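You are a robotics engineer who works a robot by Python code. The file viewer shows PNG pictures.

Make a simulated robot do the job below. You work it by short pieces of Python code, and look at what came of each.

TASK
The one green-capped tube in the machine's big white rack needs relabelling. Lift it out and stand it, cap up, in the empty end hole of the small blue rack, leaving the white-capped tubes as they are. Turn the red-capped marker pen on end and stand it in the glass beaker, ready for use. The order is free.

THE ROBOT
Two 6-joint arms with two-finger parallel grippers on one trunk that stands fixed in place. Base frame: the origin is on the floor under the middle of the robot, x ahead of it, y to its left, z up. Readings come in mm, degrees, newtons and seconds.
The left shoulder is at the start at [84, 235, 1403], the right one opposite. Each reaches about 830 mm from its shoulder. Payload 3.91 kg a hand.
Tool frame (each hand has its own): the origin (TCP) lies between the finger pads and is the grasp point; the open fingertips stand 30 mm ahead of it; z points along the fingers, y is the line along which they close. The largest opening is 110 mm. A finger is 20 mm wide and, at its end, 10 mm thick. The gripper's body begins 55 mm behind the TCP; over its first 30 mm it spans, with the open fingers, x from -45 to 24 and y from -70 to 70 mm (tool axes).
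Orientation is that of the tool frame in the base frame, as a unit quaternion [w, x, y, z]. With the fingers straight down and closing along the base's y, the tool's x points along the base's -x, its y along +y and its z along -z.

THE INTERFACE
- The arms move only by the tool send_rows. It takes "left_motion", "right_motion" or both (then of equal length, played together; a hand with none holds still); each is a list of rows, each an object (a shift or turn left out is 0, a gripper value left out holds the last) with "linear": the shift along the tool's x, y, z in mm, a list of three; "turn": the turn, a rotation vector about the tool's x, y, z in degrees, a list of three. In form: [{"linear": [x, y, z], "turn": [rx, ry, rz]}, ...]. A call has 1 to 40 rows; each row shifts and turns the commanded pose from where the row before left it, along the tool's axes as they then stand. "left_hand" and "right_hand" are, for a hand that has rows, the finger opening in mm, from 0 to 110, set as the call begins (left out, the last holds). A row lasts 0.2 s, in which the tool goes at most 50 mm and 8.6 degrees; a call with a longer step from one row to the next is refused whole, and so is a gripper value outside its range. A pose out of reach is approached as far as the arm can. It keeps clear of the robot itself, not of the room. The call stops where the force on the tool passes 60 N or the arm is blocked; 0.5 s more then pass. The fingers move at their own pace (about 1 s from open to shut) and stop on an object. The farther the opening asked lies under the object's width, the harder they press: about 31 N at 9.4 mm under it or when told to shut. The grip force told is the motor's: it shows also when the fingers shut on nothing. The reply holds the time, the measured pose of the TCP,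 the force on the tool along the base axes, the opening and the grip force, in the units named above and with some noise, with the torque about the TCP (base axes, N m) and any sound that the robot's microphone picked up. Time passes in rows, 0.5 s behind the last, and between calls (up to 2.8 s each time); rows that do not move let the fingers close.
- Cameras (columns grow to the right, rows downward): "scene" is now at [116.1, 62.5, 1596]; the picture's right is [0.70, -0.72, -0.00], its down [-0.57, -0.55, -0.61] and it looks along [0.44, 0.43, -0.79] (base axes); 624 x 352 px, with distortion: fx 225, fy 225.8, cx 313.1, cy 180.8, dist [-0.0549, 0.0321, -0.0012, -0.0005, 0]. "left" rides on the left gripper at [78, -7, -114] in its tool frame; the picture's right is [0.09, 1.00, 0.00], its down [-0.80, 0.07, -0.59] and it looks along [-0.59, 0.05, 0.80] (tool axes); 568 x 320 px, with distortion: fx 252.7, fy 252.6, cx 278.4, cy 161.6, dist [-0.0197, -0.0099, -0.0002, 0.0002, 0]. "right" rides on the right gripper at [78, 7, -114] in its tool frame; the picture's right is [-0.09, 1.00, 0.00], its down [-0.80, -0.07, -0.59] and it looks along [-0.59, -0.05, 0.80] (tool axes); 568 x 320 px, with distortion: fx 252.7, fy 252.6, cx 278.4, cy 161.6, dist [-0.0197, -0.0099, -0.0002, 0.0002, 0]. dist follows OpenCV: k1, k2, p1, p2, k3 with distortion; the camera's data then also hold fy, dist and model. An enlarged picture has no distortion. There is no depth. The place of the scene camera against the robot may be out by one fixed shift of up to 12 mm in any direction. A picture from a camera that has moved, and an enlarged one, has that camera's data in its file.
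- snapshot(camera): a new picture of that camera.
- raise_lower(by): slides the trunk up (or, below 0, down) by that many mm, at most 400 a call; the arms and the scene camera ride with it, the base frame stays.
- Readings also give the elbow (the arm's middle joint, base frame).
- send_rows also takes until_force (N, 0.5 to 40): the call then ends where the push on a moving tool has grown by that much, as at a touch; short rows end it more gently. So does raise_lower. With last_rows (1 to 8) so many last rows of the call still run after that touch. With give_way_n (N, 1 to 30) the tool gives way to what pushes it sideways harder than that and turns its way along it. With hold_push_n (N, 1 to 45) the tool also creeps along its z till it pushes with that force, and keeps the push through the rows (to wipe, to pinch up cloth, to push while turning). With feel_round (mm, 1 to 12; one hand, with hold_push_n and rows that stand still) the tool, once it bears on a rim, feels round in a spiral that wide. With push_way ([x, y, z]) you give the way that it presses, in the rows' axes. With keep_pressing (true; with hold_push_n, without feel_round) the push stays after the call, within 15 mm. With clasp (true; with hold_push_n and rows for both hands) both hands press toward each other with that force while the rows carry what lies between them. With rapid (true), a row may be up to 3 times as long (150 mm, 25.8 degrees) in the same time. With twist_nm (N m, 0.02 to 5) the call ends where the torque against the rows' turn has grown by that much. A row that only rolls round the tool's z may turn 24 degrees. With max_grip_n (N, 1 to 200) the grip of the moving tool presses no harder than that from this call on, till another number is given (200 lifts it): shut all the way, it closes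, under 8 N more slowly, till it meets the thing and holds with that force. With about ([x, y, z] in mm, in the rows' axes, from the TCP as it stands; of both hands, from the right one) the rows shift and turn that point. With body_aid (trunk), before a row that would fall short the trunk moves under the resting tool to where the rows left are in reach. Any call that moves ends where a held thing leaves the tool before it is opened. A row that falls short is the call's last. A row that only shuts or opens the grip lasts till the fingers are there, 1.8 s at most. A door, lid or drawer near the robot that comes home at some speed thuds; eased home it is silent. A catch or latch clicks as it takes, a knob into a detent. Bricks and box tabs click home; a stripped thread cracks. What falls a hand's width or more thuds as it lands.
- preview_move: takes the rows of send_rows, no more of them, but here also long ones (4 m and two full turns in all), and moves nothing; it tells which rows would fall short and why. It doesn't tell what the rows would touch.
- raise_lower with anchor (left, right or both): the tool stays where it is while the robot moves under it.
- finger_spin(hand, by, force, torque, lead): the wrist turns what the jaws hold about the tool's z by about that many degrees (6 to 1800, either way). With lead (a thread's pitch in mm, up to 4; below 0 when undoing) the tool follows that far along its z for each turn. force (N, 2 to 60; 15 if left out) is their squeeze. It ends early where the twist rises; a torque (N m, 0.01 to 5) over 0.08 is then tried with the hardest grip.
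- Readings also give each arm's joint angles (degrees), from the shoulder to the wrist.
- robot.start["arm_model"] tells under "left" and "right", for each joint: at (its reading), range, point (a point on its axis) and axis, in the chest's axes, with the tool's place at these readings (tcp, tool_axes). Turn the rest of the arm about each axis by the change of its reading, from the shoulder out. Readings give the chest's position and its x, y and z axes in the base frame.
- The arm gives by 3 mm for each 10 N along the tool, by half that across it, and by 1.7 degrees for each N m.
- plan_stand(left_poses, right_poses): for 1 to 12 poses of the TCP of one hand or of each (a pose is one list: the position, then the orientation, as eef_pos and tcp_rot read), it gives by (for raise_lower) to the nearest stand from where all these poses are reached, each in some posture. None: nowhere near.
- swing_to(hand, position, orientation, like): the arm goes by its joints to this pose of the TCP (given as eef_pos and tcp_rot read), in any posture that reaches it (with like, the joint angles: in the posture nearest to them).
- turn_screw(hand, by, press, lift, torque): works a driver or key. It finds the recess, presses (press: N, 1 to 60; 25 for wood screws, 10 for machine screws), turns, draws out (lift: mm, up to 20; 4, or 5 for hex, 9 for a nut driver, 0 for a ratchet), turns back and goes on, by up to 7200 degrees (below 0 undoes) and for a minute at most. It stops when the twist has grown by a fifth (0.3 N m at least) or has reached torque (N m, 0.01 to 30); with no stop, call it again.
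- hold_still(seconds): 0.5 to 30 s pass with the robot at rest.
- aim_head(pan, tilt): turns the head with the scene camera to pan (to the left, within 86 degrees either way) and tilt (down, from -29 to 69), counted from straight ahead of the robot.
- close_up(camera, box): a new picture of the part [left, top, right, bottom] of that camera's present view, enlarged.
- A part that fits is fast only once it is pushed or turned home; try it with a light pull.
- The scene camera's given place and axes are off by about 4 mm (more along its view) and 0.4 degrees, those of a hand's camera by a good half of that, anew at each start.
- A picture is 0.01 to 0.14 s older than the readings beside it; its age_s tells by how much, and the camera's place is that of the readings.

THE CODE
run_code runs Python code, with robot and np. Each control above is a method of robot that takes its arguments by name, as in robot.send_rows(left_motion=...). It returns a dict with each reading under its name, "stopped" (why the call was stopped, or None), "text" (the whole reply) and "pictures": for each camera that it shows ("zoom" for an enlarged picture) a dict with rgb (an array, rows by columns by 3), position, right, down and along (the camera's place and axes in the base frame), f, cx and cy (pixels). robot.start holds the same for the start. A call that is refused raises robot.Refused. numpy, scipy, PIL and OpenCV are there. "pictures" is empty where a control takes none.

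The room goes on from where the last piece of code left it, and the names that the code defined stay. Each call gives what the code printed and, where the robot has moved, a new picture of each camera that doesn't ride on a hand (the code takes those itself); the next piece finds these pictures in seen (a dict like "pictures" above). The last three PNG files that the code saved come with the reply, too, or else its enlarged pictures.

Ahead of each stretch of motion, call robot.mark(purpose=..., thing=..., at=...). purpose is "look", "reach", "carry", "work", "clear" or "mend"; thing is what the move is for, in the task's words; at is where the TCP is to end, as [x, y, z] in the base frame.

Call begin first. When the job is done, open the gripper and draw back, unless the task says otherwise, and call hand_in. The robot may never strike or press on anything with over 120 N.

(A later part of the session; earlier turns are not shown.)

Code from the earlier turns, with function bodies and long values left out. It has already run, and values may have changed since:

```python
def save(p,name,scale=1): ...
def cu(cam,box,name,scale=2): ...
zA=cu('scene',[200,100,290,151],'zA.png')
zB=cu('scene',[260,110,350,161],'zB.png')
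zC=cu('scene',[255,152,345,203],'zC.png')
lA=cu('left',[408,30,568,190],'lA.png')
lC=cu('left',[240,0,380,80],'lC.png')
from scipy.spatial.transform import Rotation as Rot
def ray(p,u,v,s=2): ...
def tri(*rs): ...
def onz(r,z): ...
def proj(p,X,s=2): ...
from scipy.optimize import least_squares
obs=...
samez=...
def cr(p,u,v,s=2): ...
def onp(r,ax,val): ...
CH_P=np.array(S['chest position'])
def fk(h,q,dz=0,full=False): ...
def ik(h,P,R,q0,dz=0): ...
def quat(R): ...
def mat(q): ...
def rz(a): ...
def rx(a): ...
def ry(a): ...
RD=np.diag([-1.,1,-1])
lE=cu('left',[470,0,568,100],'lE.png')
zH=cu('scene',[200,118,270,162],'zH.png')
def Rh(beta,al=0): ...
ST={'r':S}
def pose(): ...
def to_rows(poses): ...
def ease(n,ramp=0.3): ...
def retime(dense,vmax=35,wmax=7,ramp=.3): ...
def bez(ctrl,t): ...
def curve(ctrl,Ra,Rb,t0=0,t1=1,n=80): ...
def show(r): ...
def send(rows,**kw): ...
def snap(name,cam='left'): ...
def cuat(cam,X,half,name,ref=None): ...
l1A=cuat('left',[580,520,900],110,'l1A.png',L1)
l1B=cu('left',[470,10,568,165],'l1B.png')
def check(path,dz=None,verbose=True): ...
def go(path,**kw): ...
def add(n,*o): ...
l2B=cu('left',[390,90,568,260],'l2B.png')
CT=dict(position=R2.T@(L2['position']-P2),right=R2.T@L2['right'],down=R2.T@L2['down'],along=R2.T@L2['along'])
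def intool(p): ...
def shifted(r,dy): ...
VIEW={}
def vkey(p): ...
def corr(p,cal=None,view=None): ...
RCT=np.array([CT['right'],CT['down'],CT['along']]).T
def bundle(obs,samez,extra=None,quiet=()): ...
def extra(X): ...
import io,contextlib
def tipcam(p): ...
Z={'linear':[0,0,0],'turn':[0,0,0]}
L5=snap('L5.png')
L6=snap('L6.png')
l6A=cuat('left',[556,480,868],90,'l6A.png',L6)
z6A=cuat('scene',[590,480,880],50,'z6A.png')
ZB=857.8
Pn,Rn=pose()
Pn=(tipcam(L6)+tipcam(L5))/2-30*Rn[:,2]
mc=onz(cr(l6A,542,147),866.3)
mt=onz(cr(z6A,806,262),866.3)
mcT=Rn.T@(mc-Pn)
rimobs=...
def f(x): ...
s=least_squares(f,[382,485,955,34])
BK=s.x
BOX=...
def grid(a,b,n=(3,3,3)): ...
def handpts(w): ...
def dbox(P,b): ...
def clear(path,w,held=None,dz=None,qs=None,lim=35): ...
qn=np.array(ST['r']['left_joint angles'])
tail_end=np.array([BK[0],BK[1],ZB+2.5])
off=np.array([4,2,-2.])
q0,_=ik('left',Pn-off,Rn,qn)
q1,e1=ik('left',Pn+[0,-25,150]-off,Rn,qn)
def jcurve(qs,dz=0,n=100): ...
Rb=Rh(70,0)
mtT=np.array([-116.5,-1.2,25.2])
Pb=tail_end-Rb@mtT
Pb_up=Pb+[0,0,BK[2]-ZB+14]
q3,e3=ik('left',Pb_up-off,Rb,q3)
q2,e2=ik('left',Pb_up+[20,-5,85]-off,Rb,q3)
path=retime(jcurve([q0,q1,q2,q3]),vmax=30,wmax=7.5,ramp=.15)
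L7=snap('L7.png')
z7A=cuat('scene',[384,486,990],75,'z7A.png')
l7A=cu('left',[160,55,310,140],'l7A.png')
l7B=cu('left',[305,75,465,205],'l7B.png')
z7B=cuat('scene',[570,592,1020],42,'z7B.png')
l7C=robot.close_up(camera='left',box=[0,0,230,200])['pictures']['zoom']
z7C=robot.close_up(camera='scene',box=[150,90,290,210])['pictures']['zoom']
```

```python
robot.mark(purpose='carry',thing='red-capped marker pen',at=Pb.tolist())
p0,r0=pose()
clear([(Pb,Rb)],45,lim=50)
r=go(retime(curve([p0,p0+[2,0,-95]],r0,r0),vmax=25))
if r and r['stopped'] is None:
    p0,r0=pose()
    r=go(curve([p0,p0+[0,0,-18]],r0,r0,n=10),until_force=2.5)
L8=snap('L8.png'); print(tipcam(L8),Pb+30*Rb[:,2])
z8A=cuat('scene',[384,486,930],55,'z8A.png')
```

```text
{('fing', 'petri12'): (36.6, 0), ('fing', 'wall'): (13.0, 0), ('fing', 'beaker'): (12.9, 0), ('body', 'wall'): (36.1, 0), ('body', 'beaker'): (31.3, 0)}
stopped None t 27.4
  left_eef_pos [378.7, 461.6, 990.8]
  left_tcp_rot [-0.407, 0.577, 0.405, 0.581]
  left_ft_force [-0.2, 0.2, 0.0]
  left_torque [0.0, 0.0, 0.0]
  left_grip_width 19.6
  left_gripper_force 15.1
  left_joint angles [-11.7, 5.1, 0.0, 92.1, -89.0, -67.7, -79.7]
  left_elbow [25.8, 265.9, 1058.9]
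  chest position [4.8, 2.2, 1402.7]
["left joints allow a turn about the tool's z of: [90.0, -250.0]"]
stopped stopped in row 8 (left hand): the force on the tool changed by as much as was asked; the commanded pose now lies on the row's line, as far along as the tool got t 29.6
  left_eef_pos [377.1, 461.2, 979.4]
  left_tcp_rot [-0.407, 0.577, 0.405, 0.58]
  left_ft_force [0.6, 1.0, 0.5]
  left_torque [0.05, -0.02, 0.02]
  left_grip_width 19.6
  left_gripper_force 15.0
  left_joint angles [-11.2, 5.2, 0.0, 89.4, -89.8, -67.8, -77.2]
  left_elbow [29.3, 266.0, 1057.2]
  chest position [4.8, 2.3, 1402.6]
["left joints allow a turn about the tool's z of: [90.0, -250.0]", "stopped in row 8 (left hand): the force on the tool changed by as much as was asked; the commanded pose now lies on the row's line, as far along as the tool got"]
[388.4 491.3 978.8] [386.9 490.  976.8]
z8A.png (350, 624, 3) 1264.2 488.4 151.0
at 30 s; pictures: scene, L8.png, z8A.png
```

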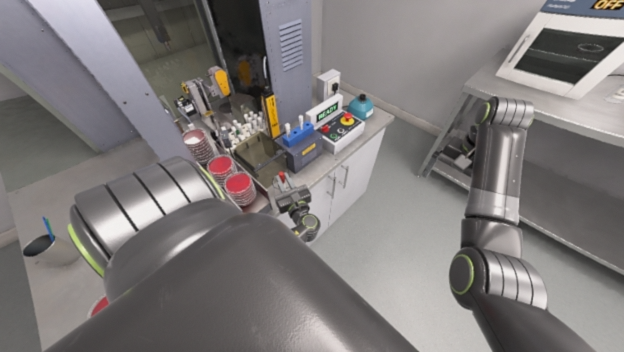

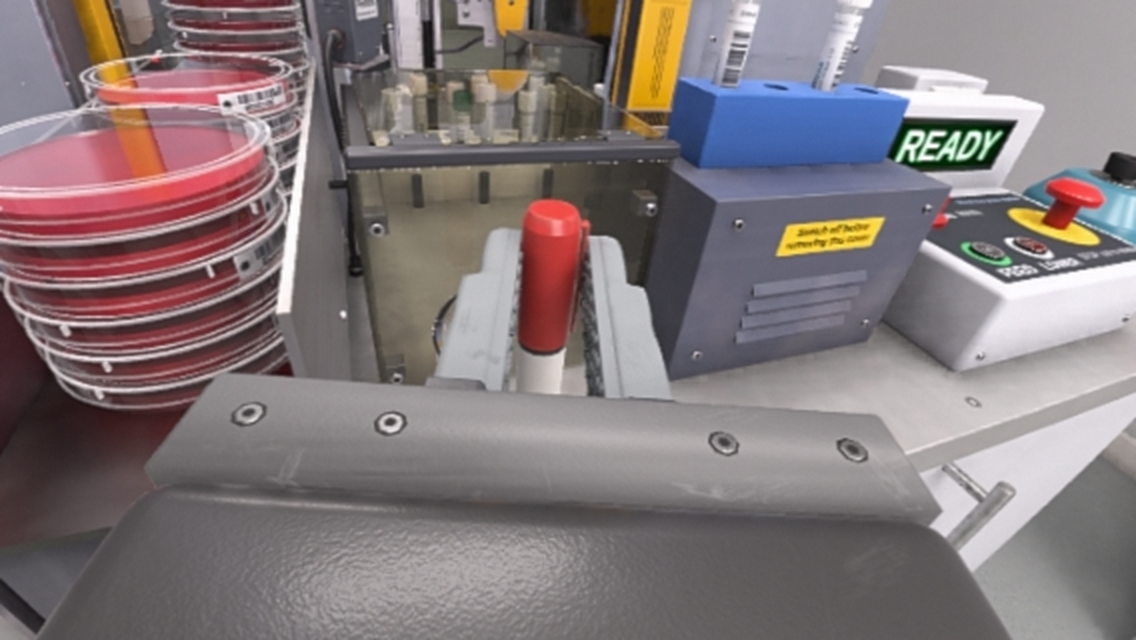

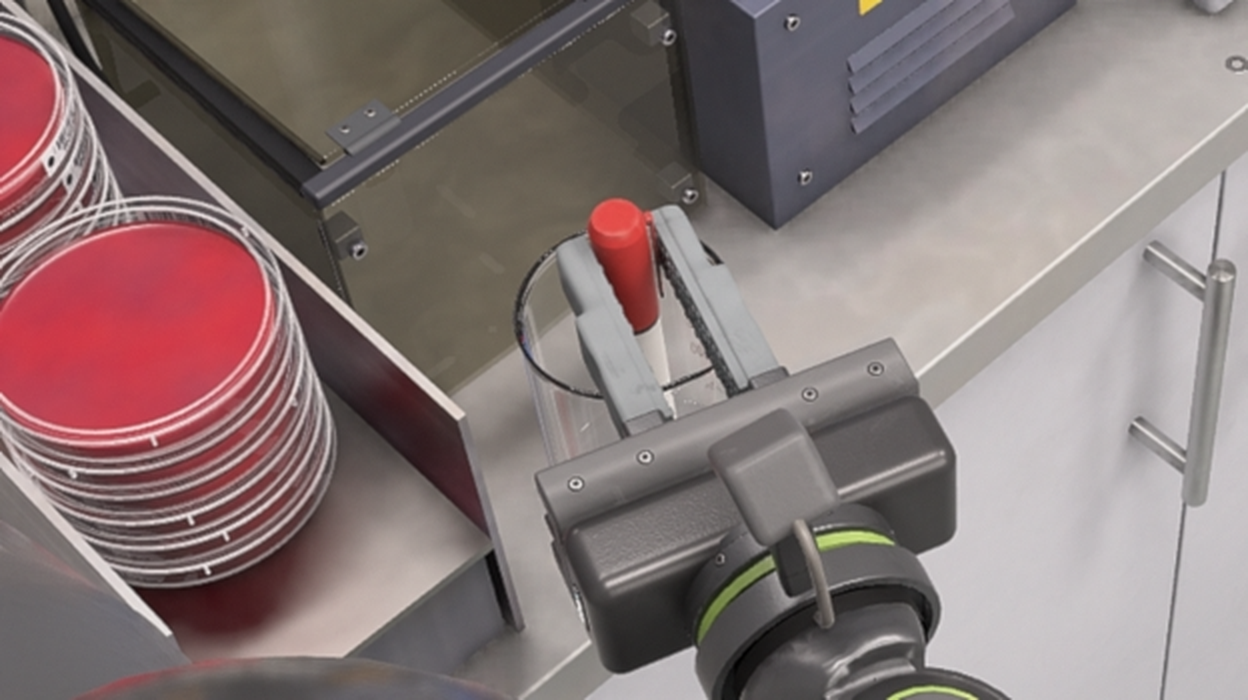

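```python
add('green',(l7A,560,355)); add('w1',(l7A,536,308)); add('w2',(l7A,641,303)); add('w3',(l7A,615,262)); add('w4',(l7A,773,341)); add('w6',(l7A,972,329)); add('w8',(l7A,411,272))
add('h2',(l7A,457,549)); add('h4',(l7A,708,428)); add('led1',(l7A,198,150)); add('led2',(l7A,179,164))
add('blueT',(l7B,329,321),(z7B,489,541)); add('blueT2',(l7B,261,254),(z7B,391,471)); add('blueB',(l7B,299,437),(z7B,497,644)); add('boxT',(l7B,327,542)); add('s1',(l7B,369,573)); add('s2',(l7B,768,490),(z7B,959,505))
add('bh2',(l7B,455,266),(z7B,582,411)); add('bh4',(l7B,646,244),(z7B,765,293),(zB,660,200))
add('blueT3',(l7B,734,269),(z7B,857,297)); add('blueT4',(l7B,645,213),(z7B,764,238))
obs['bt1']=[(l1A,1054,485),(z7B,467,296),(l7B,404,70)]; add('bt3',(z7B,666,174),(l7B,625,59),(l2B,856,548))
samez[-1]=['blueT','blueT2','bh2','bh4','blueT3','blueT4']
X=bundle(obs,samez,extra)
print('scanner corner',tri(cr(l7A,311,114),cr(lE,1050,410),cr(zH,498,186)),tri(cr(l7A,212,193),cr(lE,900,245),cr(zH,528,322)))
print('scanner plate',tri(cr(l7A,332,342),cr(lE,818,352)),tri(cr(l7A,145,63),cr(zH,332,190)))
print('cover corner',tri(cr(zA,835,424),cr(lA,620,408),cr(l1B,755,364)),tri(cr(l7A,345,417),cr(lE,645,314),cr(zH,645,420)))
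print('cap w',np.linalg.norm(onp(cr(l7A,530,380),1,X['green'][1])-onp(cr(l7A,591,380),1,X['green'][1])),'cap bottom',onp(cr(l7A,562,417),1,X['green'][1]-8),'tube at rack',onz(cr(l7A,564,540),X['h2'][2]),'tube w',np.linalg.norm(onp(cr(l7A,539,480),1,X['green'][1])-onp(cr(l7A,586,480),1,X['green'][1])))
print('petri1',tri(cr(L8,272,130),cr(z8A,285,290)),[onz(cr(L7,*q),z) for z in (985,1000) for q in [(167,272),(332,258)]],[onz(cr(z7A,*q),z) for z in (985,1000) for q in [(17,280),(243,262)]])
print('left post',[onp(cr(L7,*q),1,727) for q in [(108,28),(168,252)]],[onp(cr(L7,*q),1,762) for q in [(124,22),(190,232)]])
```

```text
scene [-3.81, 4.68, 6.83, -0.22, -0.15, -0.14]
left [1.88, -1.93, -1.0, -0.08, -0.1, 0.11]
right [0.81, -0.67, 3.57, -0.03, -0.19, -0.03]
['left', '323.9', '454.3', '1305.2'] [0.84, 0.29, -0.59, -0.12, 0.1, 0.09]
['left', '329.0', '357.4', '1161.4'] [1.14, 0.8, -0.66, -0.04, 0.03, -0.12]
['left', '381.7', '460.5', '1268.3'] [0.74, -0.29, 0.3, 0.01, 0.02, -0.02]
['left', '477.0', '470.7', '1024.9'] [-0.68, -0.31, -0.73, 0.09, -0.06, 0.04]
['left', '479.0', '460.5', '1138.4'] [0.39, -0.0, 0.19, 0.04, -0.02, 0.02]
['right', '521.1', '57.5', '1265.7'] [0.06, -0.05, 0.28, -0.0, -0.01, -0.0]
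['scene', '115.2', '60.5', '1596.2'] [-0.13, 0.01, 0.06, -0.0, 0.0, -0.02]
['scene', '116.1', '62.3', '1596.0'] [0.05, 0.02, 0.01, -0.0, 0.01, 0.0]
['scene', '116.1', '62.5', '1596.0'] [0.06, 0.01, -0.01, -0.0, -0.02, 0.02]
green [427.2 834.5 952.5] [0.8 1.7 1.3] 1.0
w1 [427.1 867.  952.7] [0.9 1.9 1.4] 2.4
w2 [457.9 867.1 952.5] [1.  1.9 1.4] 0.5
w3 [457.6 899.4 952.5] [1.  2.  1.4] 1.0
w4 [488.1 834.5 952.6] [0.9 1.7 1.3] 1.3
w5 [518.8 835.  952.5] [1.  1.8 1.4] 1.5
w6 [549.1 834.7 952.5] [1.1 1.8 1.3] 2.0
w7 [579.2 867.4 952.6] [1.3 1.9 1.4] 1.5
w8 [396.9 898.9 952.5] [0.9 2.  1.4] 1.7
h1 [458.4 836.  895. ] [0.9 1.9 1.7] 0.8
h2 [397.4 836.1 895.1] [0.8 1.8 1.6] 1.3
h3 [489.3 869.2 895. ] [1.1 2.1 1.7] 0.7
h4 [489.1 901.  894.9] [1.1 2.2 1.6] 1.6
boxT [487.3 536.2 971.6] [0.5 0.5 0.7] 1.6
boxB [487.  536.3 858.6] [0.6 0.6 1.2] 1.0
blueT [ 501.7  574.7 1009.2] [0.6 0.6 0.7] 2.4
blueB [501.5 575.1 972.4] [0.6 0.6 0.8] 0.9
s1 [502.2 534.6 958.8] [0.5 0.6 0.8] 1.4
s2 [636.8 534.5 959.3] [0.9 0.6 0.8] 1.1
s3 [636.8 534.3 877.6] [0.9 0.6 1.1] 1.4
s4 [502.  534.6 877.5] [0.6 0.6 1.1] 0.9
led1 [ 339.7  743.5 1039.2] [0.7 1.3 1. ] 0.8
led2 [ 335.7  735.1 1039.3] [0.7 1.2 1. ] 1.0
hinge [362.2 577.7 991.6] [0.6 1.  1.4] 0.5
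g1 [ 379.7  508.1 1254.2] [0.9 0.9 0.8] 0.4
g2 [ 379.7  487.5 1254.2] [0.8 0.7 0.7] 0.7
g3 [ 379.7  437.  1254.2] [0.6 0.5 0.6] 0.2
g4 [ 379.4  416.1 1254.2] [0.6 0.5 0.6] 0.3
hd1 [633.6 437.2 788.6] [1.  0.6 1.4] 1.8
hd2 [726.  436.9 787.9] [1.3 0.6 1.4] 1.2
cs [694.6 488.8 875.1] [1.2 0.6 1.2] 1.6
blueT2 [ 501.3  610.8 1009.4] [0.6 0.7 0.7] 2.1
mcap [537.2 502.3 866.9] [0.7 0.5 1.3] 2.0
bh2 [ 552.2  592.8 1009.7] [0.8 0.7 0.8] 1.6
bt1 [ 517.4  592.2 1067.2] [0.8 0.8 0.7] 1.1
bh4 [ 620.5  593.4 1009.5] [1.  0.9 0.8] 1.1
blueT3 [ 636.6  574.5 1009.4] [1.1 0.9 0.8] 0.6
blueT4 [ 636.9  611.  1009.3] [1.1 1.  0.8] 0.9
bt3 [ 585.8  592.7 1066.9] [1.1 1.1 0.7] 0.5
scanner corner (array([ 363. ,  765.8, 1038.7]), [0.2, 0.3, 0.5]) (array([ 340.7,  718.8, 1039.3]), [0.1, 0.5, 0.5])
scanner plate (array([363.7, 766.8, 988.8]), [0.7, 0.7]) (array([ 332.3,  785.8, 1043.8]), [0.2, 0.2])
cover corner (array([478.7, 729. , 984.6]), [0.3, 0.5, 0.4]) (array([360.8, 725.1, 990.4]), [0.2, 0.5, 0.5])
cap w 16.853858616771728 cap bottom [426.  826.5 938.1] tube at rack [427.6 835.5 895.1] tube w 13.459282747940254
petri1 (array([ 303.8,  532.2, 1005. ]), [7.7, 7.7]) [array([206.9, 689.5, 985. ]), array([304.3, 687.4, 985. ]), array([ 217.3,  661.5, 1000. ]), array([ 306.6,  659.5, 1000. ])] [array([226.3, 713.3, 985. ]), array([300.8, 652. , 985. ]), array([ 223.5,  697.2, 1000. ]), array([ 296.1,  637.4, 1000. ])]
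left post [array([ 210.2,  727. , 1116.8]), array([198.3, 727. , 980.2])] [array([ 208.1,  762. , 1115.5]), array([204.6, 762. , 977.5])]
at 30 s; pictures: none, as the robot has not moved
```

```python
BOX['pillarL']=([-100,762,ZB],[208,1300,1700]); BOX['postL']=([165,724,ZB],[212,765,1260]); BOX['scanner']=([300,718,ZB],[364,790,1045]); BOX['cover']=([335,562,ZB],[484,733,992])
BOX['marker']=([350,450,ZB],[420,522,1000]); BOX['bluetubes']=([508,583,1010],[595,602,1068]); BOX['petri12']=([205,495,ZB],[310,720,1008])
capc=np.array([427.2,834.5,945.5]); GT=np.array([0,0,20.])
hole=X['bh4'].copy()
for th,yaw,dz in ((22,8,-180),(25,7,-150),(25,7,-180),(28,7,-150),(28,7,-180)):
    Rt=rz(yaw)@rx(th)@rz(90)@RD; Pt=capc-Rt@GT
    q,e=ik('left',Pt-off,Rt,[30,65,0,35,35,-75,55],dz); q2_,e2=ik('left',Pt-off+[0,0,60],Rt,q,dz)
    print(th,yaw,dz,q,round(e,1),q2_,round(e2,1)); clear([(Pt,Rt)],36,dz=dz,qs=[q],lim=60)
    for ps in (7,-20,-45,-60,-75,-90):
        Rp=rz(ps)@rx(th)@rz(90)@RD; Pp=hole+[0,0,50.5]-Rp@GT
        qa,ea=ik('left',Pp-off,Rp,[50,50,0,50,50,-90,40],dz); qb,eb=ik('left',Pp-off+[0,0,60],Rp,qa,dz)
        if (th,dz)==(25,-150): print('   ',ps,qa,round(ea,1),qb,round(eb,1)); clear([(Pp,Rp)],17,dz=dz,qs=[qa],lim=30)
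```

```text
22 8 -180 [ 36.6  66.7   0.   30.6  32.2 -80.3  55.4] 0.0 [ 39.1  70.5   0.   35.   32.6 -87.5  54.9] 0.0
{('fing', 'scanner'): (35.8, 0), ('body', 'cover'): (46.2, 0), ('body', 'post'): (38.1, 0), ('body', 'scanner'): (13.8, 0), ('cam', 'cover'): (25.7, 0), ('cam', 'post'): (54.4, 0), ('fore', 'post'): (40.9, 0), ('fore', 'postcable'): (58.9, 0), ('fore', 'scanner'): (45.0, 0)}
25 7 -150 [ 32.6  64.5   0.   32.9  30.8 -76.3  57.8] 0.0 [ 33.4  68.9   0.   39.   32.9 -84.   58. ] 0.0
{('fing', 'cover'): (57.6, 0), ('fing', 'scanner'): (35.2, 0), ('body', 'cover'): (43.1, 0), ('body', 'post'): (37.9, 0), ('body', 'scanner'): (13.2, 0), ('cam', 'cover'): (18.7, 0), ('cam', 'post'): (57.3, 0), ('cam', 'scanner'): (59.8, 0), ('fore', 'post'): (40.5, 0), ('fore', 'postcable'): (59.0, 0), ('fore', 'scanner'): (45.9, 0)}
    7 [  56.6   42.4    0.    50.6    4.5 -108.7   74.3] 0.0 [  62.6   44.     0.    49.8    2.7 -113.5   71.1] 0.0
{('fing', 'bluetubes'): (6.0, 0)}
    -20 [  48.2   46.7    0.    64.6   16.2 -105.    53.9] 0.0 [  54.5   48.5    0.    64.    15.6 -110.6   51.3] 0.0
{('fing', 'bluetubes'): (0.5, 0)}
    -45 [ 42.7  51.8   0.   70.5  30.2 -98.6  34.2] 0.0 [  49.1   53.9    0.    69.9   30.5 -104.7   32.5] 0.0
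{('fing', 'bluetubes'): (0.5, 0)}
    -60 [ 40.5  54.9   0.   70.9  39.1 -94.4  20.7] 0.0 [  47.    57.     0.    70.3   39.6 -100.8   19.7] 0.0
{('fing', 'bluetubes'): (3.2, 0)}
    -75 [ 39.5  57.3   0.   69.   47.7 -91.2   5.4] 0.0 [ 46.1  59.5   0.   68.4  48.  -97.7   5.1] 0.0
{('fing', 'bluetubes'): (6.9, 0)}
    -90 [ 40.1  58.8   0.   64.7  55.2 -89.9 -11.7] 0.0 [ 46.7  60.9   0.   64.1  55.1 -96.4 -11.4] 0.0
{('fing', 'bluetubes'): (8.3, 0)}
25 7 -180 [ 32.5  66.8   0.   36.6  32.1 -80.4  58.2] 0.0 [ 35.1  70.8   0.   40.5  33.  -87.3  57.3] 0.0
{('fing', 'cover'): (57.6, 0), ('fing', 'scanner'): (35.2, 0), ('body', 'cover'): (43.1, 0), ('body', 'post'): (37.9, 0), ('body', 'scanner'): (13.2, 0), ('cam', 'cover'): (18.7, 0), ('cam', 'post'): (57.3, 0), ('cam', 'scanner'): (59.8, 0), ('upper', 'petri12'): (52.0, 0), ('fore', 'post'): (40.5, 0), ('fore', 'postcable'): (59.0, 0), ('fore', 'scanner'): (40.6, 0)}
28 7 -150 [ 29.8  64.3   0.   37.4  29.1 -76.4  61.1] 0.0 [ 30.7  68.8   0.   43.1  31.6 -83.8  60.9] 0.0
{('fing', 'cover'): (53.9, 0), ('fing', 'scanner'): (35.2, 0), ('body', 'cover'): (38.4, 0), ('body', 'post'): (37.2, 0), ('body', 'scanner'): (13.3, 0), ('cam', 'housing'): (52.8, 0), ('cam', 'cover'): (11.5, 0), ('cam', 'post'): (58.0, 0), ('fore', 'post'): (38.9, 0), ('fore', 'postcable'): (57.8, 0), ('fore', 'scanner'): (41.7, 0)}
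28 7 -180 [ 29.8  66.6   0.   40.8  30.6 -80.3  61.3] 0.0 [ 32.3  70.8   0.   44.6  32.1 -87.   60.2] 0.0
{('fing', 'cover'): (53.9, 0), ('fing', 'scanner'): (35.2, 0), ('body', 'cover'): (38.4, 0), ('body', 'post'): (37.2, 0), ('body', 'scanner'): (13.3, 0), ('cam', 'housing'): (52.8, 0), ('cam', 'cover'): (11.5, 0), ('cam', 'post'): (58.0, 0), ('upper', 'petri12'): (45.0, 0), ('fore', 'post'): (38.9, 0), ('fore', 'postcable'): (57.8, 0), ('fore', 'scanner'): (37.5, 0), ('fore', 'petri12'): (60.0, 0)}
at 30 s; pictures: none, as the robot has not moved
```

```python
DZ=-160; TH=24
Rt=rz(7)@rx(TH)@rz(90)@RD; Pt=capc-Rt@GT
robot.mark(purpose='clear',thing='red-capped marker pen',at=(pose()[0]+[-5,-15,60]).tolist())
r=send([Z],left_hand=40)
z9A=cuat('scene',[384,486,930],55,'z9A.png')
p0,r0=pose(); qn=np.array(ST['r']['left_joint angles'])
print('fk off',p0-fk('left',qn)[0])
W=np.array([433,745,1085.])
q0,_=ik('left',p0-off,r0,qn); q1,e1=ik('left',p0+[-10,-30,170]-off,r0,qn)
q3,e3=ik('left',W-off,Rt,[30,65,0,60,35,-85,55]); q2,e2=ik('left',W+[0,-110,40]-off,Rt,q3); q4,e4=ik('left',W-off,Rt,q3,DZ)
print(q0,q1,q2,q3,q4,e1,e2,e3,e4)
path=retime(jcurve([q0,q1,q2,q3]),vmax=36,wmax=8.2,ramp=.12)
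for p,R in path: print(p,'z',np.round(R[:,2],2).tolist(),'x',np.round(R[:,0],2).tolist())
clear(path,40,lim=60); clear(path[4:],40,lim=60)
print(len(path),robot.preview_move(left_motion=to_rows(path))['text'])
```

```text
stopped None t 30.3
  left_eef_pos [376.6, 460.7, 979.3]
  left_tcp_rot [-0.407, 0.578, 0.406, 0.579]
  left_ft_force [0.3, 1.0, 0.1]
  left_torque [0.0, 0.02, -0.02]
  left_grip_width 40.3
  left_gripper_force 0.1
  left_joint angles [-11.3, 5.2, 0.0, 89.4, -89.7, -67.7, -77.3]
  left_elbow [28.8, 266.7, 1057.3]
  chest position [4.7, 2.1, 1402.7]
["left joints allow a turn about the tool's z of: [90.0, -250.0]"]
z9A.png (350, 624, 3) 1264.2 482.8 151.0
fk off [ 2.6 -0.8 -1.2]
[-11.5   4.7   0.   90.  -89.8 -67.8 -77.9] [ -12.4    0.2    0.   125.   -80.3  -69.2 -114.6] [  12.    63.3    0.    88.5   38.9 -103.4   93.4] [ 17.6  62.7   0.   60.3  35.6 -86.2  75.5] [  24.7   75.8    0.    67.5   44.8 -102.    74.3] 3.323374892159622e-13 2.435249741276223e-13 1.972162819150233e-11 2.848598945001472e-13
[376.6 460.7 979.3] z [0.34, 0.94, 0.0] x [-0.0, -0.0, 1.0]
[377.6 459.7 983.8] z [0.34, 0.94, 0.0] x [-0.0, -0.0, 1.0]
[380.3 458.2 997.5] z [0.33, 0.94, -0.0] x [-0.02, 0.01, 1.0]
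[ 384.6  460.7 1016.9] z [0.32, 0.95, -0.02] x [-0.09, 0.05, 0.99]
[ 389.3  467.4 1028.5] z [0.32, 0.95, -0.06] x [-0.19, 0.13, 0.97]
[ 394.4  475.  1033.8] z [0.31, 0.94, -0.1] x [-0.3, 0.2, 0.93]
[ 399.8  482.8 1035.8] z [0.31, 0.94, -0.15] x [-0.4, 0.27, 0.87]
[ 405.5  490.7 1035.9] z [0.32, 0.93, -0.19] x [-0.5, 0.34, 0.8]
[ 411.3  498.6 1034.9] z [0.32, 0.92, -0.24] x [-0.59, 0.39, 0.71]
[ 417.2  506.7 1033.2] z [0.31, 0.91, -0.28] x [-0.67, 0.42, 0.61]
[ 422.9  515.  1031.1] z [0.31, 0.89, -0.33] x [-0.74, 0.44, 0.5]
[ 428.3  523.6 1029. ] z [0.31, 0.87, -0.37] x [-0.81, 0.45, 0.38]
[ 433.4  532.4 1027. ] z [0.3, 0.86, -0.42] x [-0.86, 0.43, 0.26]
[ 437.9  541.6 1025.4] z [0.29, 0.84, -0.46] x [-0.91, 0.39, 0.15]
[ 441.9  551.  1024.2] z [0.27, 0.82, -0.51] x [-0.94, 0.34, 0.04]
[ 445.3  560.7 1023.7] z [0.25, 0.8, -0.55] x [-0.96, 0.26, -0.07]
[ 448.1  570.8 1023.8] z [0.23, 0.78, -0.59] x [-0.97, 0.17, -0.16]
[ 450.2  581.  1024.8] z [0.21, 0.75, -0.62] x [-0.97, 0.07, -0.25]
[ 451.7  591.4 1026.7] z [0.18, 0.73, -0.66] x [-0.95, -0.05, -0.32]
[ 452.6  602.1 1029.4] z [0.16, 0.71, -0.69] x [-0.91, -0.16, -0.38]
[ 452.9  612.8 1033. ] z [0.13, 0.68, -0.72] x [-0.86, -0.28, -0.42]
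[ 452.8  623.7 1037.4] z [0.1, 0.65, -0.75] x [-0.8, -0.4, -0.46]
[ 452.3  634.6 1042.6] z [0.08, 0.62, -0.78] x [-0.72, -0.51, -0.48]
[ 451.3  645.8 1048.6] z [0.05, 0.6, -0.8] x [-0.62, -0.61, -0.49]
[ 450.   657.2 1055.3] z [0.03, 0.56, -0.82] x [-0.52, -0.7, -0.5]
[ 448.4  669.  1062.5] z [0.0, 0.53, -0.85] x [-0.4, -0.78, -0.49]
[ 446.4  681.5 1070.1] z [-0.01, 0.5, -0.87] x [-0.27, -0.83, -0.48]
[ 444.   695.3 1077.9] z [-0.03, 0.47, -0.88] x [-0.14, -0.88, -0.46]
[ 440.9  711.  1084.7] z [-0.04, 0.43, -0.9] x [-0.02, -0.9, -0.43]
[ 437.5  727.2 1088. ] z [-0.05, 0.41, -0.91] x [0.07, -0.91, -0.41]
[ 434.2  740.7 1086.5] z [-0.05, 0.4, -0.91] x [0.11, -0.91, -0.41]
[ 433.  745. 1085.] z [-0.05, 0.4, -0.91] x [0.11, -0.91, -0.41]
{('fing', 'petri12'): (39.6, 0), ('fing', 'wall'): (15.4, 0), ('fing', 'beaker'): (15.4, 0), ('fing', 'marker'): (-18.9, 1), ('body', 'wall'): (37.3, 0), ('body', 'beaker'): (30.0, 8), ('body', 'marker'): (-2.8, 11), ('fing', 'cover'): (-11.2, 16), ('body', 'petri12'): (48.4, 9), ('fing', 'housing'): (21.6, 18), ('fing', 'blue'): (20.6, 20), ('fing', 'bluetubes'): (24.9, 22), ('cam', 'petri12'): (41.3, 15), ('cam', 'marker'): (39.5, 17), ('body', 'bluetubes'): (8.5, 22), ('body', 'cover'): (50.7, 20), ('body', 'blue'): (51.5, 21), ('fing', 'post'): (52.7, 27), ('fing', 'scanner'): (39.8, 31), ('body', 'post'): (33.8, 27), ('body', 'postcable'): (49.6, 28)}
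{('fing', 'petri12'): (51.5, 0), ('fing', 'wall'): (45.9, 0), ('fing', 'beaker'): (41.0, 8), ('fing', 'marker'): (-4.6, 6), ('body', 'wall'): (39.4, 0), ('body', 'beaker'): (30.0, 4), ('body', 'marker'): (-2.8, 7), ('fing', 'cover'): (-11.2, 12), ('body', 'petri12'): (48.4, 5), ('fing', 'housing'): (21.6, 14), ('fing', 'blue'): (20.6, 16), ('fing', 'bluetubes'): (24.9, 18), ('cam', 'petri12'): (41.3, 11), ('cam', 'marker'): (39.5, 13), ('body', 'bluetubes'): (8.5, 18), ('body', 'cover'): (50.7, 16), ('body', 'blue'): (51.5, 17), ('fing', 'post'): (52.7, 23), ('fing', 'scanner'): (39.8, 27), ('body', 'post'): (33.8, 23), ('body', 'postcable'): (49.6, 24)}
32 every row is in reach
at 31 s; pictures: scene, z9A.png
```

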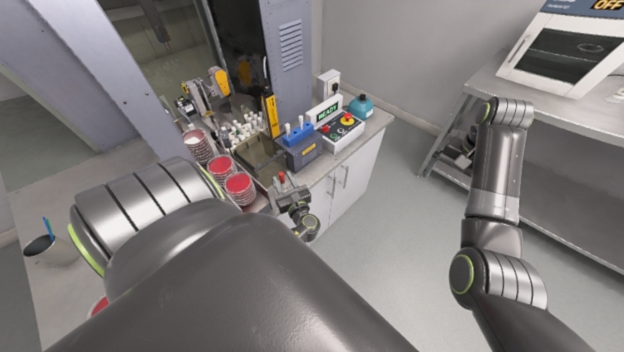

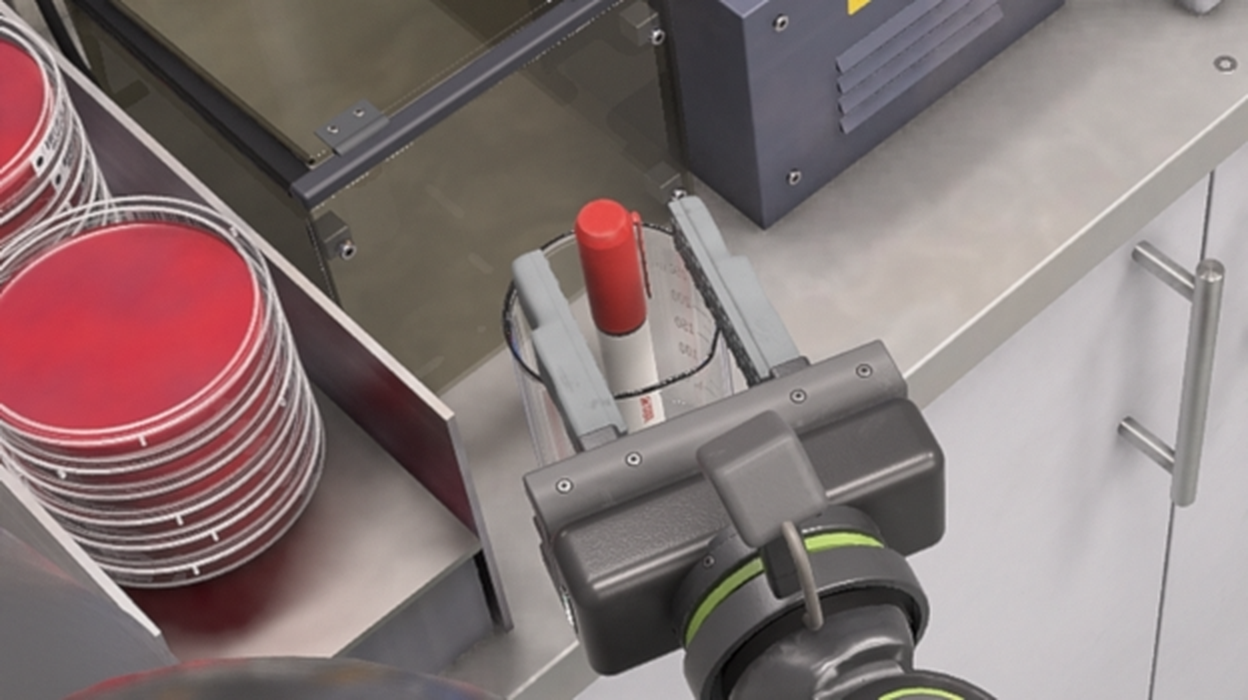

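```python
jc=jcurve([q0,q1,q2,q3])
dense=[(bez([p0,[368,438,1150],[405,560,1115],W],t),R) for t,(_,R) in zip(np.linspace(0,1,len(jc)),jc)]
path=retime(dense,vmax=36,wmax=8.2,ramp=.12)
qs=check(path)
clear(path[4:],40,qs=qs[4:],lim=60)
print(len(path),robot.preview_move(left_motion=to_rows(path))['text'])
for dz in (-50,-100,-160): clear([(W,Rt)],40,dz=dz,qs=[ik('left',W-off,Rt,q3,dz)[0]],lim=70)
```

```text
[376.6 460.7 979.3] [-11.5   4.7   0.   89.9 -89.8 -67.8 -77.8] 0.0 elb [  28.2  264.  1057.3]
[376.4 460.1 984.1] [-11.7   4.7   0.   91.  -89.4 -67.8 -78.7] 0.0 elb [  26.9  263.6 1057.4]
[375.8 458.7 998.3] [-12.2   4.5   0.   94.5 -88.1 -68.  -81.1] 0.0 elb [  23.7  262.6 1057.8]
[ 375.3  458.1 1021.6] [-12.7   4.6   0.  100.2 -84.6 -68.7 -83. ] 0.0 elb [  20.9  263.1 1058.3]
[ 375.6  459.8 1042. ] [-12.7   5.4   0.  105.6 -79.5 -70.1 -82.3] 0.0 elb [  20.9  267.7 1058.7]
[ 376.3  463.  1056.3] [-12.4   6.7   0.  109.7 -74.3 -71.9 -79.8] 0.0 elb [  22.5  275.7 1059.3]
[ 377.2  467.  1067. ] [-11.9   8.4   0.  113.  -69.  -74.2 -76.3] 0.0 elb [  25.2  286.2 1060.3]
[ 378.3  471.6 1075.5] [-11.3  10.5   0.  115.7 -63.7 -76.9 -72. ] 0.0 elb [  28.6  299.1 1061.9]
[ 379.6  476.7 1082.6] [-10.6  13.    0.  117.9 -58.4 -80.  -67. ] 0.0 elb [  32.8  314.3 1064.5]
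[ 381.   482.3 1088.4] [ -9.9  15.9   0.  119.8 -53.  -83.5 -61.1] 0.0 elb [  37.7  331.6 1068.3]
[ 382.4  488.4 1093.3] [ -9.   19.2   0.  121.2 -47.5 -87.1 -54.4] 0.0 elb [  43.2  350.6 1073.7]
[ 384.   494.9 1097.4] [ -8.2  22.7   0.  122.3 -41.8 -90.8 -46.9] 0.0 elb [  49.2  370.9 1080.8]
[ 385.7  501.9 1100.8] [ -7.2  26.5   0.  122.9 -36.  -94.4 -38.7] 0.0 elb [  55.4  391.8 1089.9]
[ 387.4  509.3 1103.6] [ -6.3  30.3   0.  123.  -29.9 -97.7 -29.8] 0.0 elb [  61.8  412.7 1100.7]
[ 389.3  517.1 1105.8] [  -5.4   34.2    0.   122.8  -23.7 -100.5  -20.4] 0.0 elb [  68.   432.9 1113.2]
[ 391.2  525.4 1107.5] [  -4.6   38.1    0.   122.1  -17.5 -102.7  -10.6] 0.0 elb [  74.1  451.9 1126.9]
[ 393.1  534.  1108.7] [  -3.7   41.8    0.   121.   -11.2 -104.3   -0.7] 0.0 elb [  79.7  469.3 1141.3]
[ 395.2  543.1 1109.5] [  -2.9   45.3    0.   119.5   -5.  -105.2    9.1] 0.0 elb [  84.9  484.7 1155.9]
[ 397.3  552.6 1109.9] [  -2.1   48.5    0.   117.7    0.8 -105.6   18.6] 0.0 elb [  89.8  498.1 1170.3]
[ 399.5  562.5 1109.9] [  -1.3   51.4    0.   115.5    6.4 -105.5   27.7] 0.0 elb [  94.4  509.4 1183.9]
[ 401.7  573.  1109.5] [  -0.4   53.9    0.   112.9   11.5 -105.    36.2] 0.0 elb [  98.7  518.9 1196.7]
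[ 404.   584.  1108.9] [   0.4   56.2    0.   110.    16.3 -104.1   44.2] 0.0 elb [ 103.   526.7 1208.2]
[ 406.4  595.7 1107.9] [   1.3   58.1    0.   106.8   20.5 -103.    51.7] 0.0 elb [ 107.2  533.  1218.5]
[ 409.   608.3 1106.5] [   2.3   59.8    0.   103.2   24.4 -101.8   58.5] 0.0 elb [ 111.6  538.1 1227.6]
[ 411.7  621.9 1104.8] [   3.4   61.1    0.    99.2   27.9 -100.3   64.7] 0.0 elb [ 116.4  542.  1235.4]
[ 414.6  637.  1102.7] [  4.7  62.2   0.   94.6  31.  -98.7  70.2] 0.0 elb [ 121.7  544.9 1242. ]
[ 417.8  654.3 1100. ] [  6.3  63.    0.   89.4  33.7 -96.8  75. ] 0.0 elb [ 128.2  546.9 1247.5]
[ 421.6  675.3 1096.6] [  8.4  63.5   0.   82.9  35.8 -94.5  78.7] 0.0 elb [ 136.8  547.8 1252.1]
[ 426.3  703.  1092. ] [ 11.6  63.5   0.   74.2  37.1 -91.4  80.3] 0.0 elb [ 149.9  547.1 1255.6]
[ 430.1  726.3 1088.1] [ 14.7  63.2   0.   66.6  36.7 -88.6  78.7] 0.0 elb [ 163.1  545.  1257.6]
[ 432.3  740.3 1085.8] [ 16.8  62.8   0.   61.9  35.9 -86.8  76.4] 0.0 elb [ 172.2  543.1 1258.7]
[ 433.  745. 1085.] [ 17.6  62.6   0.   60.3  35.6 -86.2  75.5] 0.0 elb [ 175.5  542.4 1259.2]
{('fing', 'petri12'): (45.1, 0), ('fing', 'wall'): (51.6, 0), ('fing', 'marker'): (22.7, 0), ('body', 'wall'): (48.7, 0), ('body', 'beaker'): (55.7, 0), ('body', 'marker'): (40.3, 1), ('fing', 'scanner'): (37.4, 24), ('body', 'post'): (38.2, 27), ('fing', 'post'): (57.8, 27), ('body', 'postcable'): (57.9, 27)}
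32 every row is in reach
{('fing', 'cover'): (62.6, 0), ('fing', 'post'): (57.8, 0), ('fing', 'scanner'): (39.8, 0), ('body', 'post'): (38.2, 0), ('body', 'postcable'): (57.9, 0)}
{('fing', 'cover'): (62.6, 0), ('fing', 'post'): (57.8, 0), ('fing', 'scanner'): (39.8, 0), ('body', 'post'): (38.2, 0), ('body', 'postcable'): (57.9, 0)}
{('fing', 'cover'): (62.6, 0), ('fing', 'post'): (57.8, 0), ('fing', 'scanner'): (39.8, 0), ('body', 'post'): (38.2, 0), ('body', 'postcable'): (57.9, 0)}
at 31 s; pictures: scene
```

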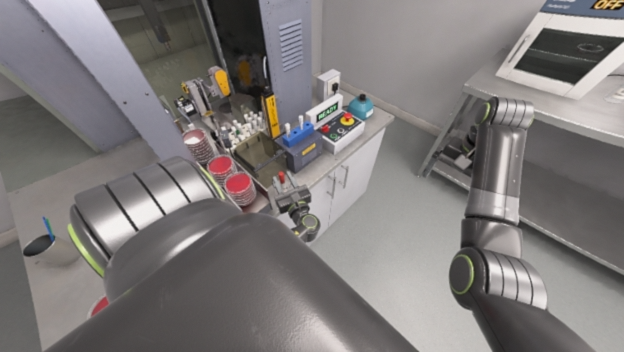

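```python
robot.mark(purpose='reach',thing='green-capped tube',at=Pt.tolist())
r=go(path,left_hand=36)
if r and r['stopped'] is None:
    r=robot.raise_lower(by=DZ,anchor='left'); ST['r']=r; show(r); print(r['right_eef_pos'],r['right_ft_force'])
L10=snap('L10.png'); print(tipcam(L10),W+30*Rt[:,2])
l10A=cuat('left',[427,834,930],70,'l10A.png',L10)
```

```text
stopped None t 37.1
  left_eef_pos [436.7, 746.5, 1084.6]
  left_tcp_rot [-0.137, 0.73, -0.651, -0.155]
  left_ft_force [0.6, -0.2, 0.0]
  left_torque [-0.03, 0.02, 0.0]
  left_grip_width 36.7
  left_gripper_force 0.2
  left_joint angles [18.2, 62.5, 0.0, 59.7, 35.3, -86.0, 74.8]
  left_elbow [174.5, 537.9, 1259.2]
  chest position [4.7, 4.0, 1402.5]
["left joints allow a turn about the tool's z of: [240.0, -90.0]"]
stopped None t 40.0
  left_eef_pos [437.3, 746.9, 1085.0]
  left_tcp_rot [-0.137, 0.73, -0.651, -0.155]
  left_ft_force [0.7, 0.3, -0.6]
  left_torque [-0.02, 0.03, 0.0]
  left_grip_width 36.7
  left_gripper_force 0.0
  left_joint angles [25.7, 75.5, 0.0, 66.9, 44.0, -102.0, 73.3]
  left_elbow [180.3, 568.7, 1180.5]
  chest position [4.9, 4.0, 1242.6]
[]
[597.4, 50.6, 992.2] [-0.8, 0.3, 0.6]
[ 434.5  759.5 1057. ] [ 431.5  757.1 1057.6]
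l10A.png (319, 568, 3) 1008.6 297.8 489.1
at 40 s; pictures: scene, L10.png, l10A.png
```

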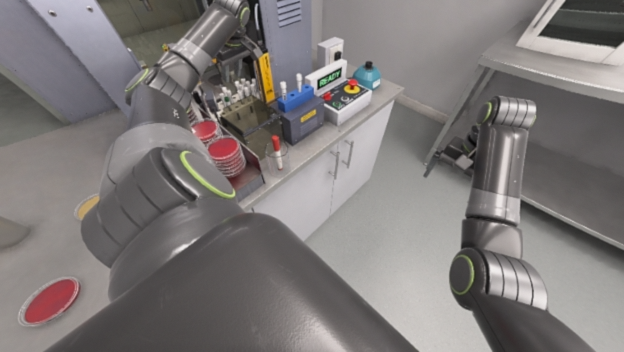

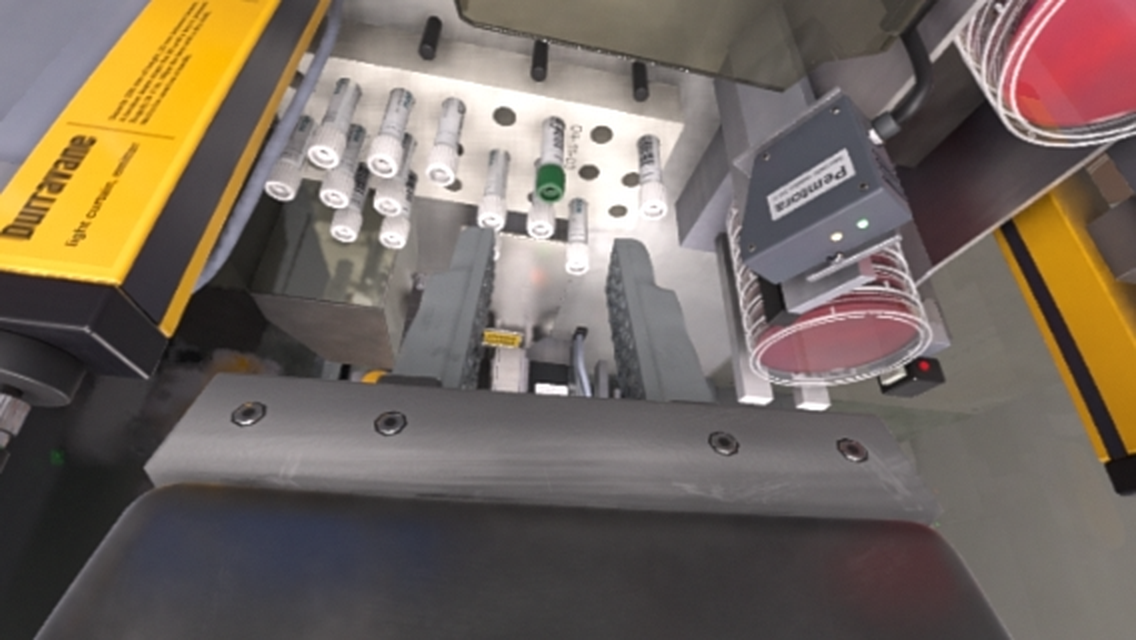

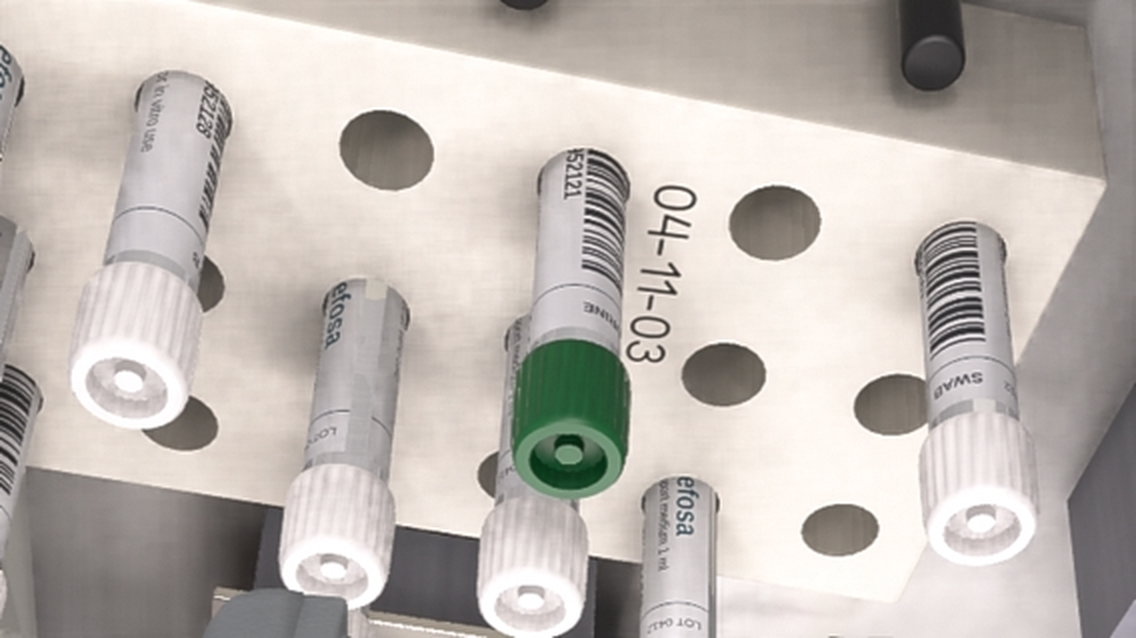

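```python
print('pred',proj(corr(l10A),X['green']),proj(corr(l10A),X['h1']),proj(corr(l10A),X['h2']))
add('green',(l10A,568,458)); add('w1',(l10A,531,603)); add('w2',(l10A,333,571)); add('w4',(l10A,129,384)); add('h1',(l10A,387,150)); add('h2',(l10A,775,222)); add('led1',(L10,837,236)); add('led2',(L10,863,223))
with contextlib.redirect_stdout(io.StringIO()): X=bundle(obs,samez,extra)
for n in ('green','w1','h1','h2','bh4','led1'): print(n,X[n])
print(np.round(VIEW[vkey(L10)],2).tolist())
print('cap lower edge',onp(cr(l10A,578,340),1,X['green'][1]-8.4),'hole',onz(cr(l10A,584,187),X['h1'][2]))
print('scanner corner',tri(cr(l7A,311,114),cr(lE,1050,410),cr(L10,742,262)))
capc=X['green']-[0,0,8]; Pt=capc-Rt@GT
p0,r0=pose(); err=tipcam(L10)-(p0+30*r0[:,2]); print('true-reading',err)
Ppre=Pt-27*Rt[:,2]
path=retime(curve([p0+err,Ppre-50*Rt[:,2],Ppre],r0,Rt),vmax=25)
clear(path+[(Pt,Rt)],36,lim=45)
print(capc,Pt,len(path),robot.preview_move(left_motion=to_rows(path+[(Pt,Rt),(Pt+[0,0,45],Rt)]))['text'])
```

```text
pred [558.6 439.6] [369.2 132.8] [760.3 206.3]
green [426.5 836.4 951.4]
w1 [426.4 868.5 951.5]
h1 [457.1 836.4 894.9]
h2 [396.2 836.4 894.9]
bh4 [ 620.2  594.1 1009.3]
led1 [ 338.7  744.1 1038.9]
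[-0.6, -1.1, -0.79, 0.05, -0.04, -0.08]
cap lower edge [427.3 828.  937.3] hole [426.4 836.5 894.9]
scanner corner (array([ 362.2,  766.5, 1038.5]), [0.1, 0.1, 0.1])
true-reading [-0.3 -0.9 -1.3]
{('body', 'post'): (33.7, 2), ('fing', 'scanner'): (34.7, 5), ('body', 'scanner'): (12.8, 8), ('cam', 'cover'): (18.9, 8), ('fore', 'post'): (41.5, 8), ('fore', 'scanner'): (44.0, 8)}
[426.5 836.4 943.4] [427.5 828.3 961.7] 8 every row is in reach
at 40 s; pictures: scene
```

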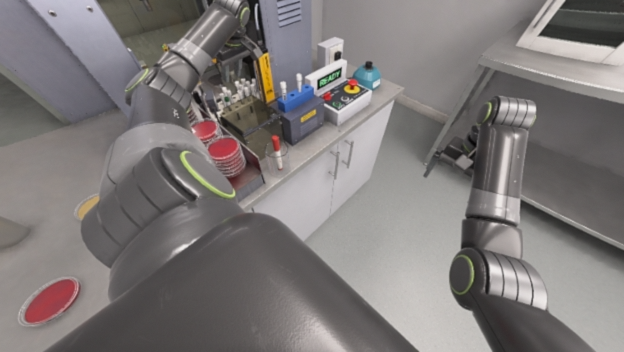

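```python
capc=X['green']-[0,0,7]; Pt=capc-Rt@GT; Ppre=Pt-27*Rt[:,2]
path=retime(curve([p0+err,Ppre-50*Rt[:,2],Ppre],r0,Rt),vmax=25)
robot.mark(purpose='reach',thing='green-capped tube',at=Pt.tolist())
r=go(path)
L11=snap('L11.png'); print(tipcam(L11),Ppre+30*Rt[:,2])
l11A=cuat('left',[427,836,935],80,'l11A.png',L11)
print('pred',proj(corr(l11A),X['green']),proj(corr(l11A),X['h1']),proj(corr(l11A),X['h2']))
```

```text
stopped None t 42.4
  left_eef_pos [427.4, 816.2, 988.0]
  left_tcp_rot [-0.139, 0.733, -0.647, -0.156]
  left_ft_force [0.4, 0.5, -0.5]
  left_torque [0.02, -0.01, 0.02]
  left_grip_width 36.7
  left_gripper_force 0.0
  left_joint angles [29.3, 68.0, 0.0, 42.5, 35.3, -83.4, 61.1]
  left_elbow [208.7, 548.0, 1148.8]
  chest position [5.0, 4.2, 1242.8]
["left joints allow a turn about the tool's z of: [230.0, -110.0]"]
[426.1 827.6 960.3] [427.4 829.5 959.9]
l11A.png (319, 568, 3) 890.5 299.8 349.5
pred [567.1 450. ] [321.3  -0.4] [847.3 100.5]
at 42 s; pictures: scene, L11.png, l11A.png
```

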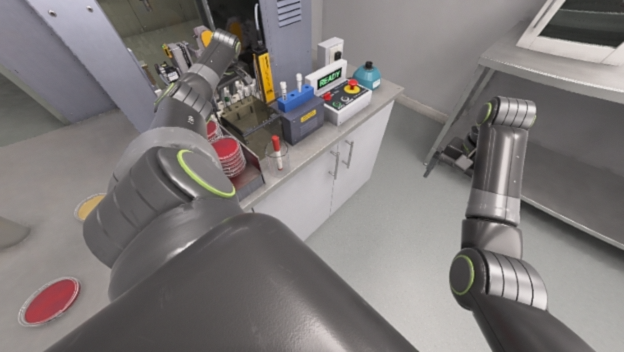

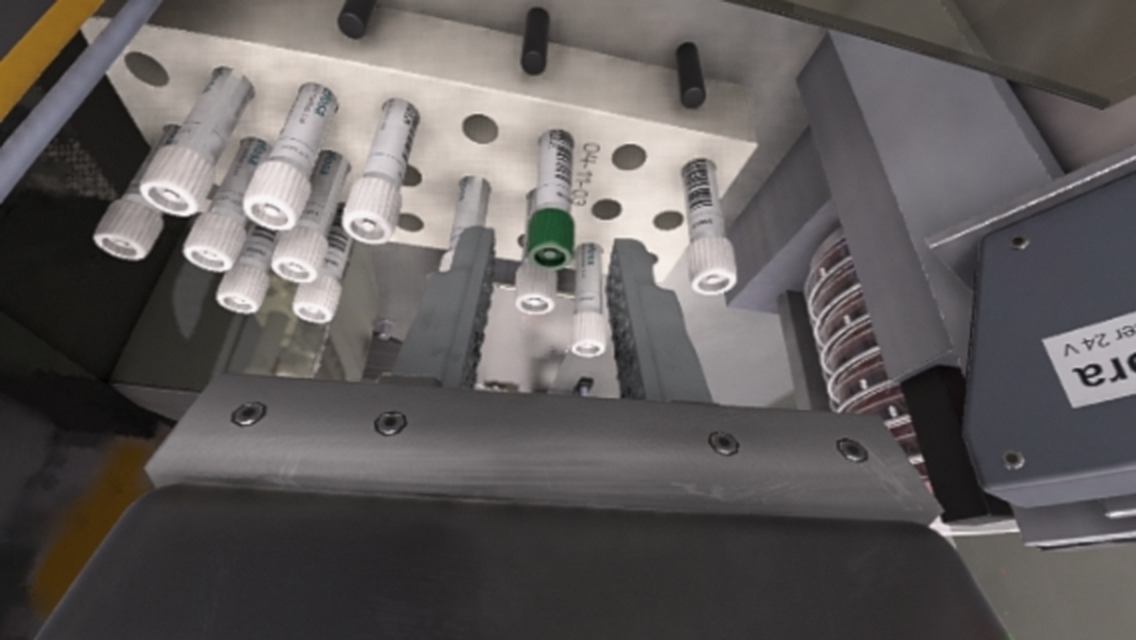

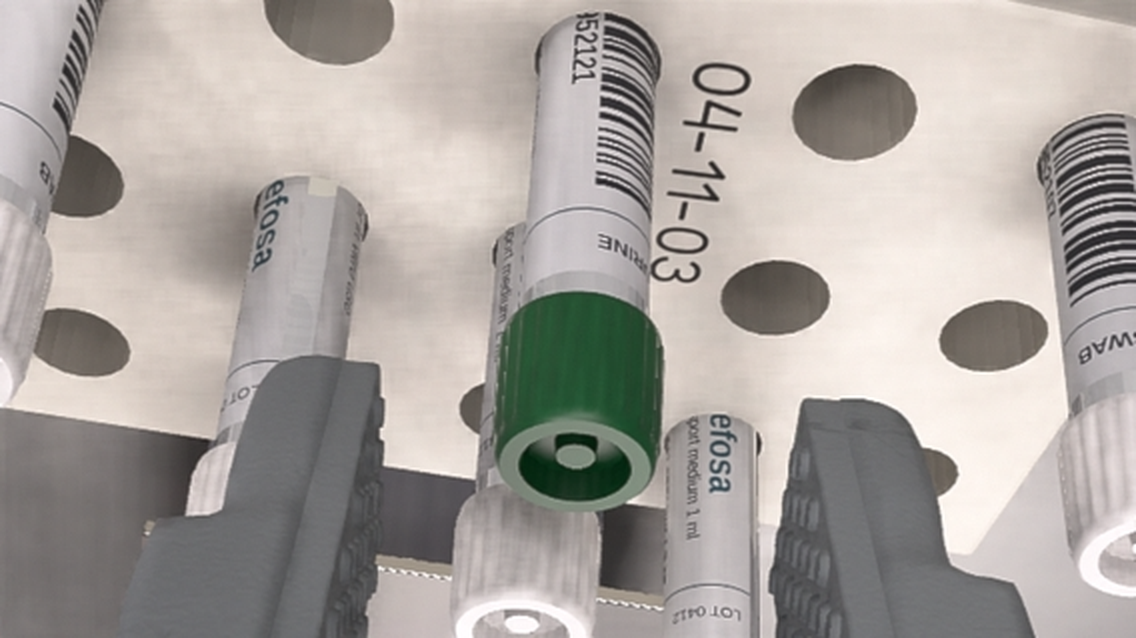

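```python
add('green',(l11A,575,465)); add('h2',(l11A,855,111)); add('h1',(L11,480,128))
with contextlib.redirect_stdout(io.StringIO()): X=bundle(obs,samez,extra)
print(X['green'],np.round(VIEW[vkey(L11)],2).tolist(),tipcam(L11))
capc=X['green']-[0,0,7]; Pt=capc-Rt@GT
p0,r0=pose(); ptrue=tipcam(L11)-30*r0[:,2]; print('delta tool',r0.T@(Pt-ptrue))
robot.mark(purpose='reach',thing='green-capped tube',at=Pt.tolist())
r=go(retime(curve([ptrue,Pt],r0,r0),vmax=10))
L12=snap('L12.png'); print(tipcam(L12),Pt+30*Rt[:,2])
l12A=cuat('left',[427,836,935],80,'l12A.png',L12)
print('cap top if centred',proj(corr(intool(l12A)),GT+Rt.T@[0,0,7]),'hole',proj(corr(intool(l12A)),GT+Rt.T@[0,0,-49.5]))
```

```text
[426.3 835.6 952.4] [-0.38, -0.86, 0.18, 0.02, -0.02, -0.0] [426.6 827.3 959.4]
delta tool [-1.9 -0.7 26.1]
stopped None t 43.7
  left_eef_pos [425.6, 830.3, 963.6]
  left_tcp_rot [-0.139, 0.733, -0.648, -0.156]
  left_ft_force [-0.3, 0.4, -0.1]
  left_torque [0.0, 0.01, -0.01]
  left_grip_width 36.7
  left_gripper_force 0.0
  left_joint angles [33.8, 65.7, 0.0, 32.1, 31.8, -77.3, 56.5]
  left_elbow [225.8, 539.1, 1149.4]
  chest position [5.0, 4.2, 1242.8]
["left joints allow a turn about the tool's z of: [220.0, -110.0]"]
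[425.7 841.1 937.2] [425.8 839.6 936.3]
l12A.png (319, 568, 3) 891.3 292.5 303.3
cap top if centred [561.3 505.9] hole [584.7  33.7]
at 44 s; pictures: scene, L12.png, l12A.png
```

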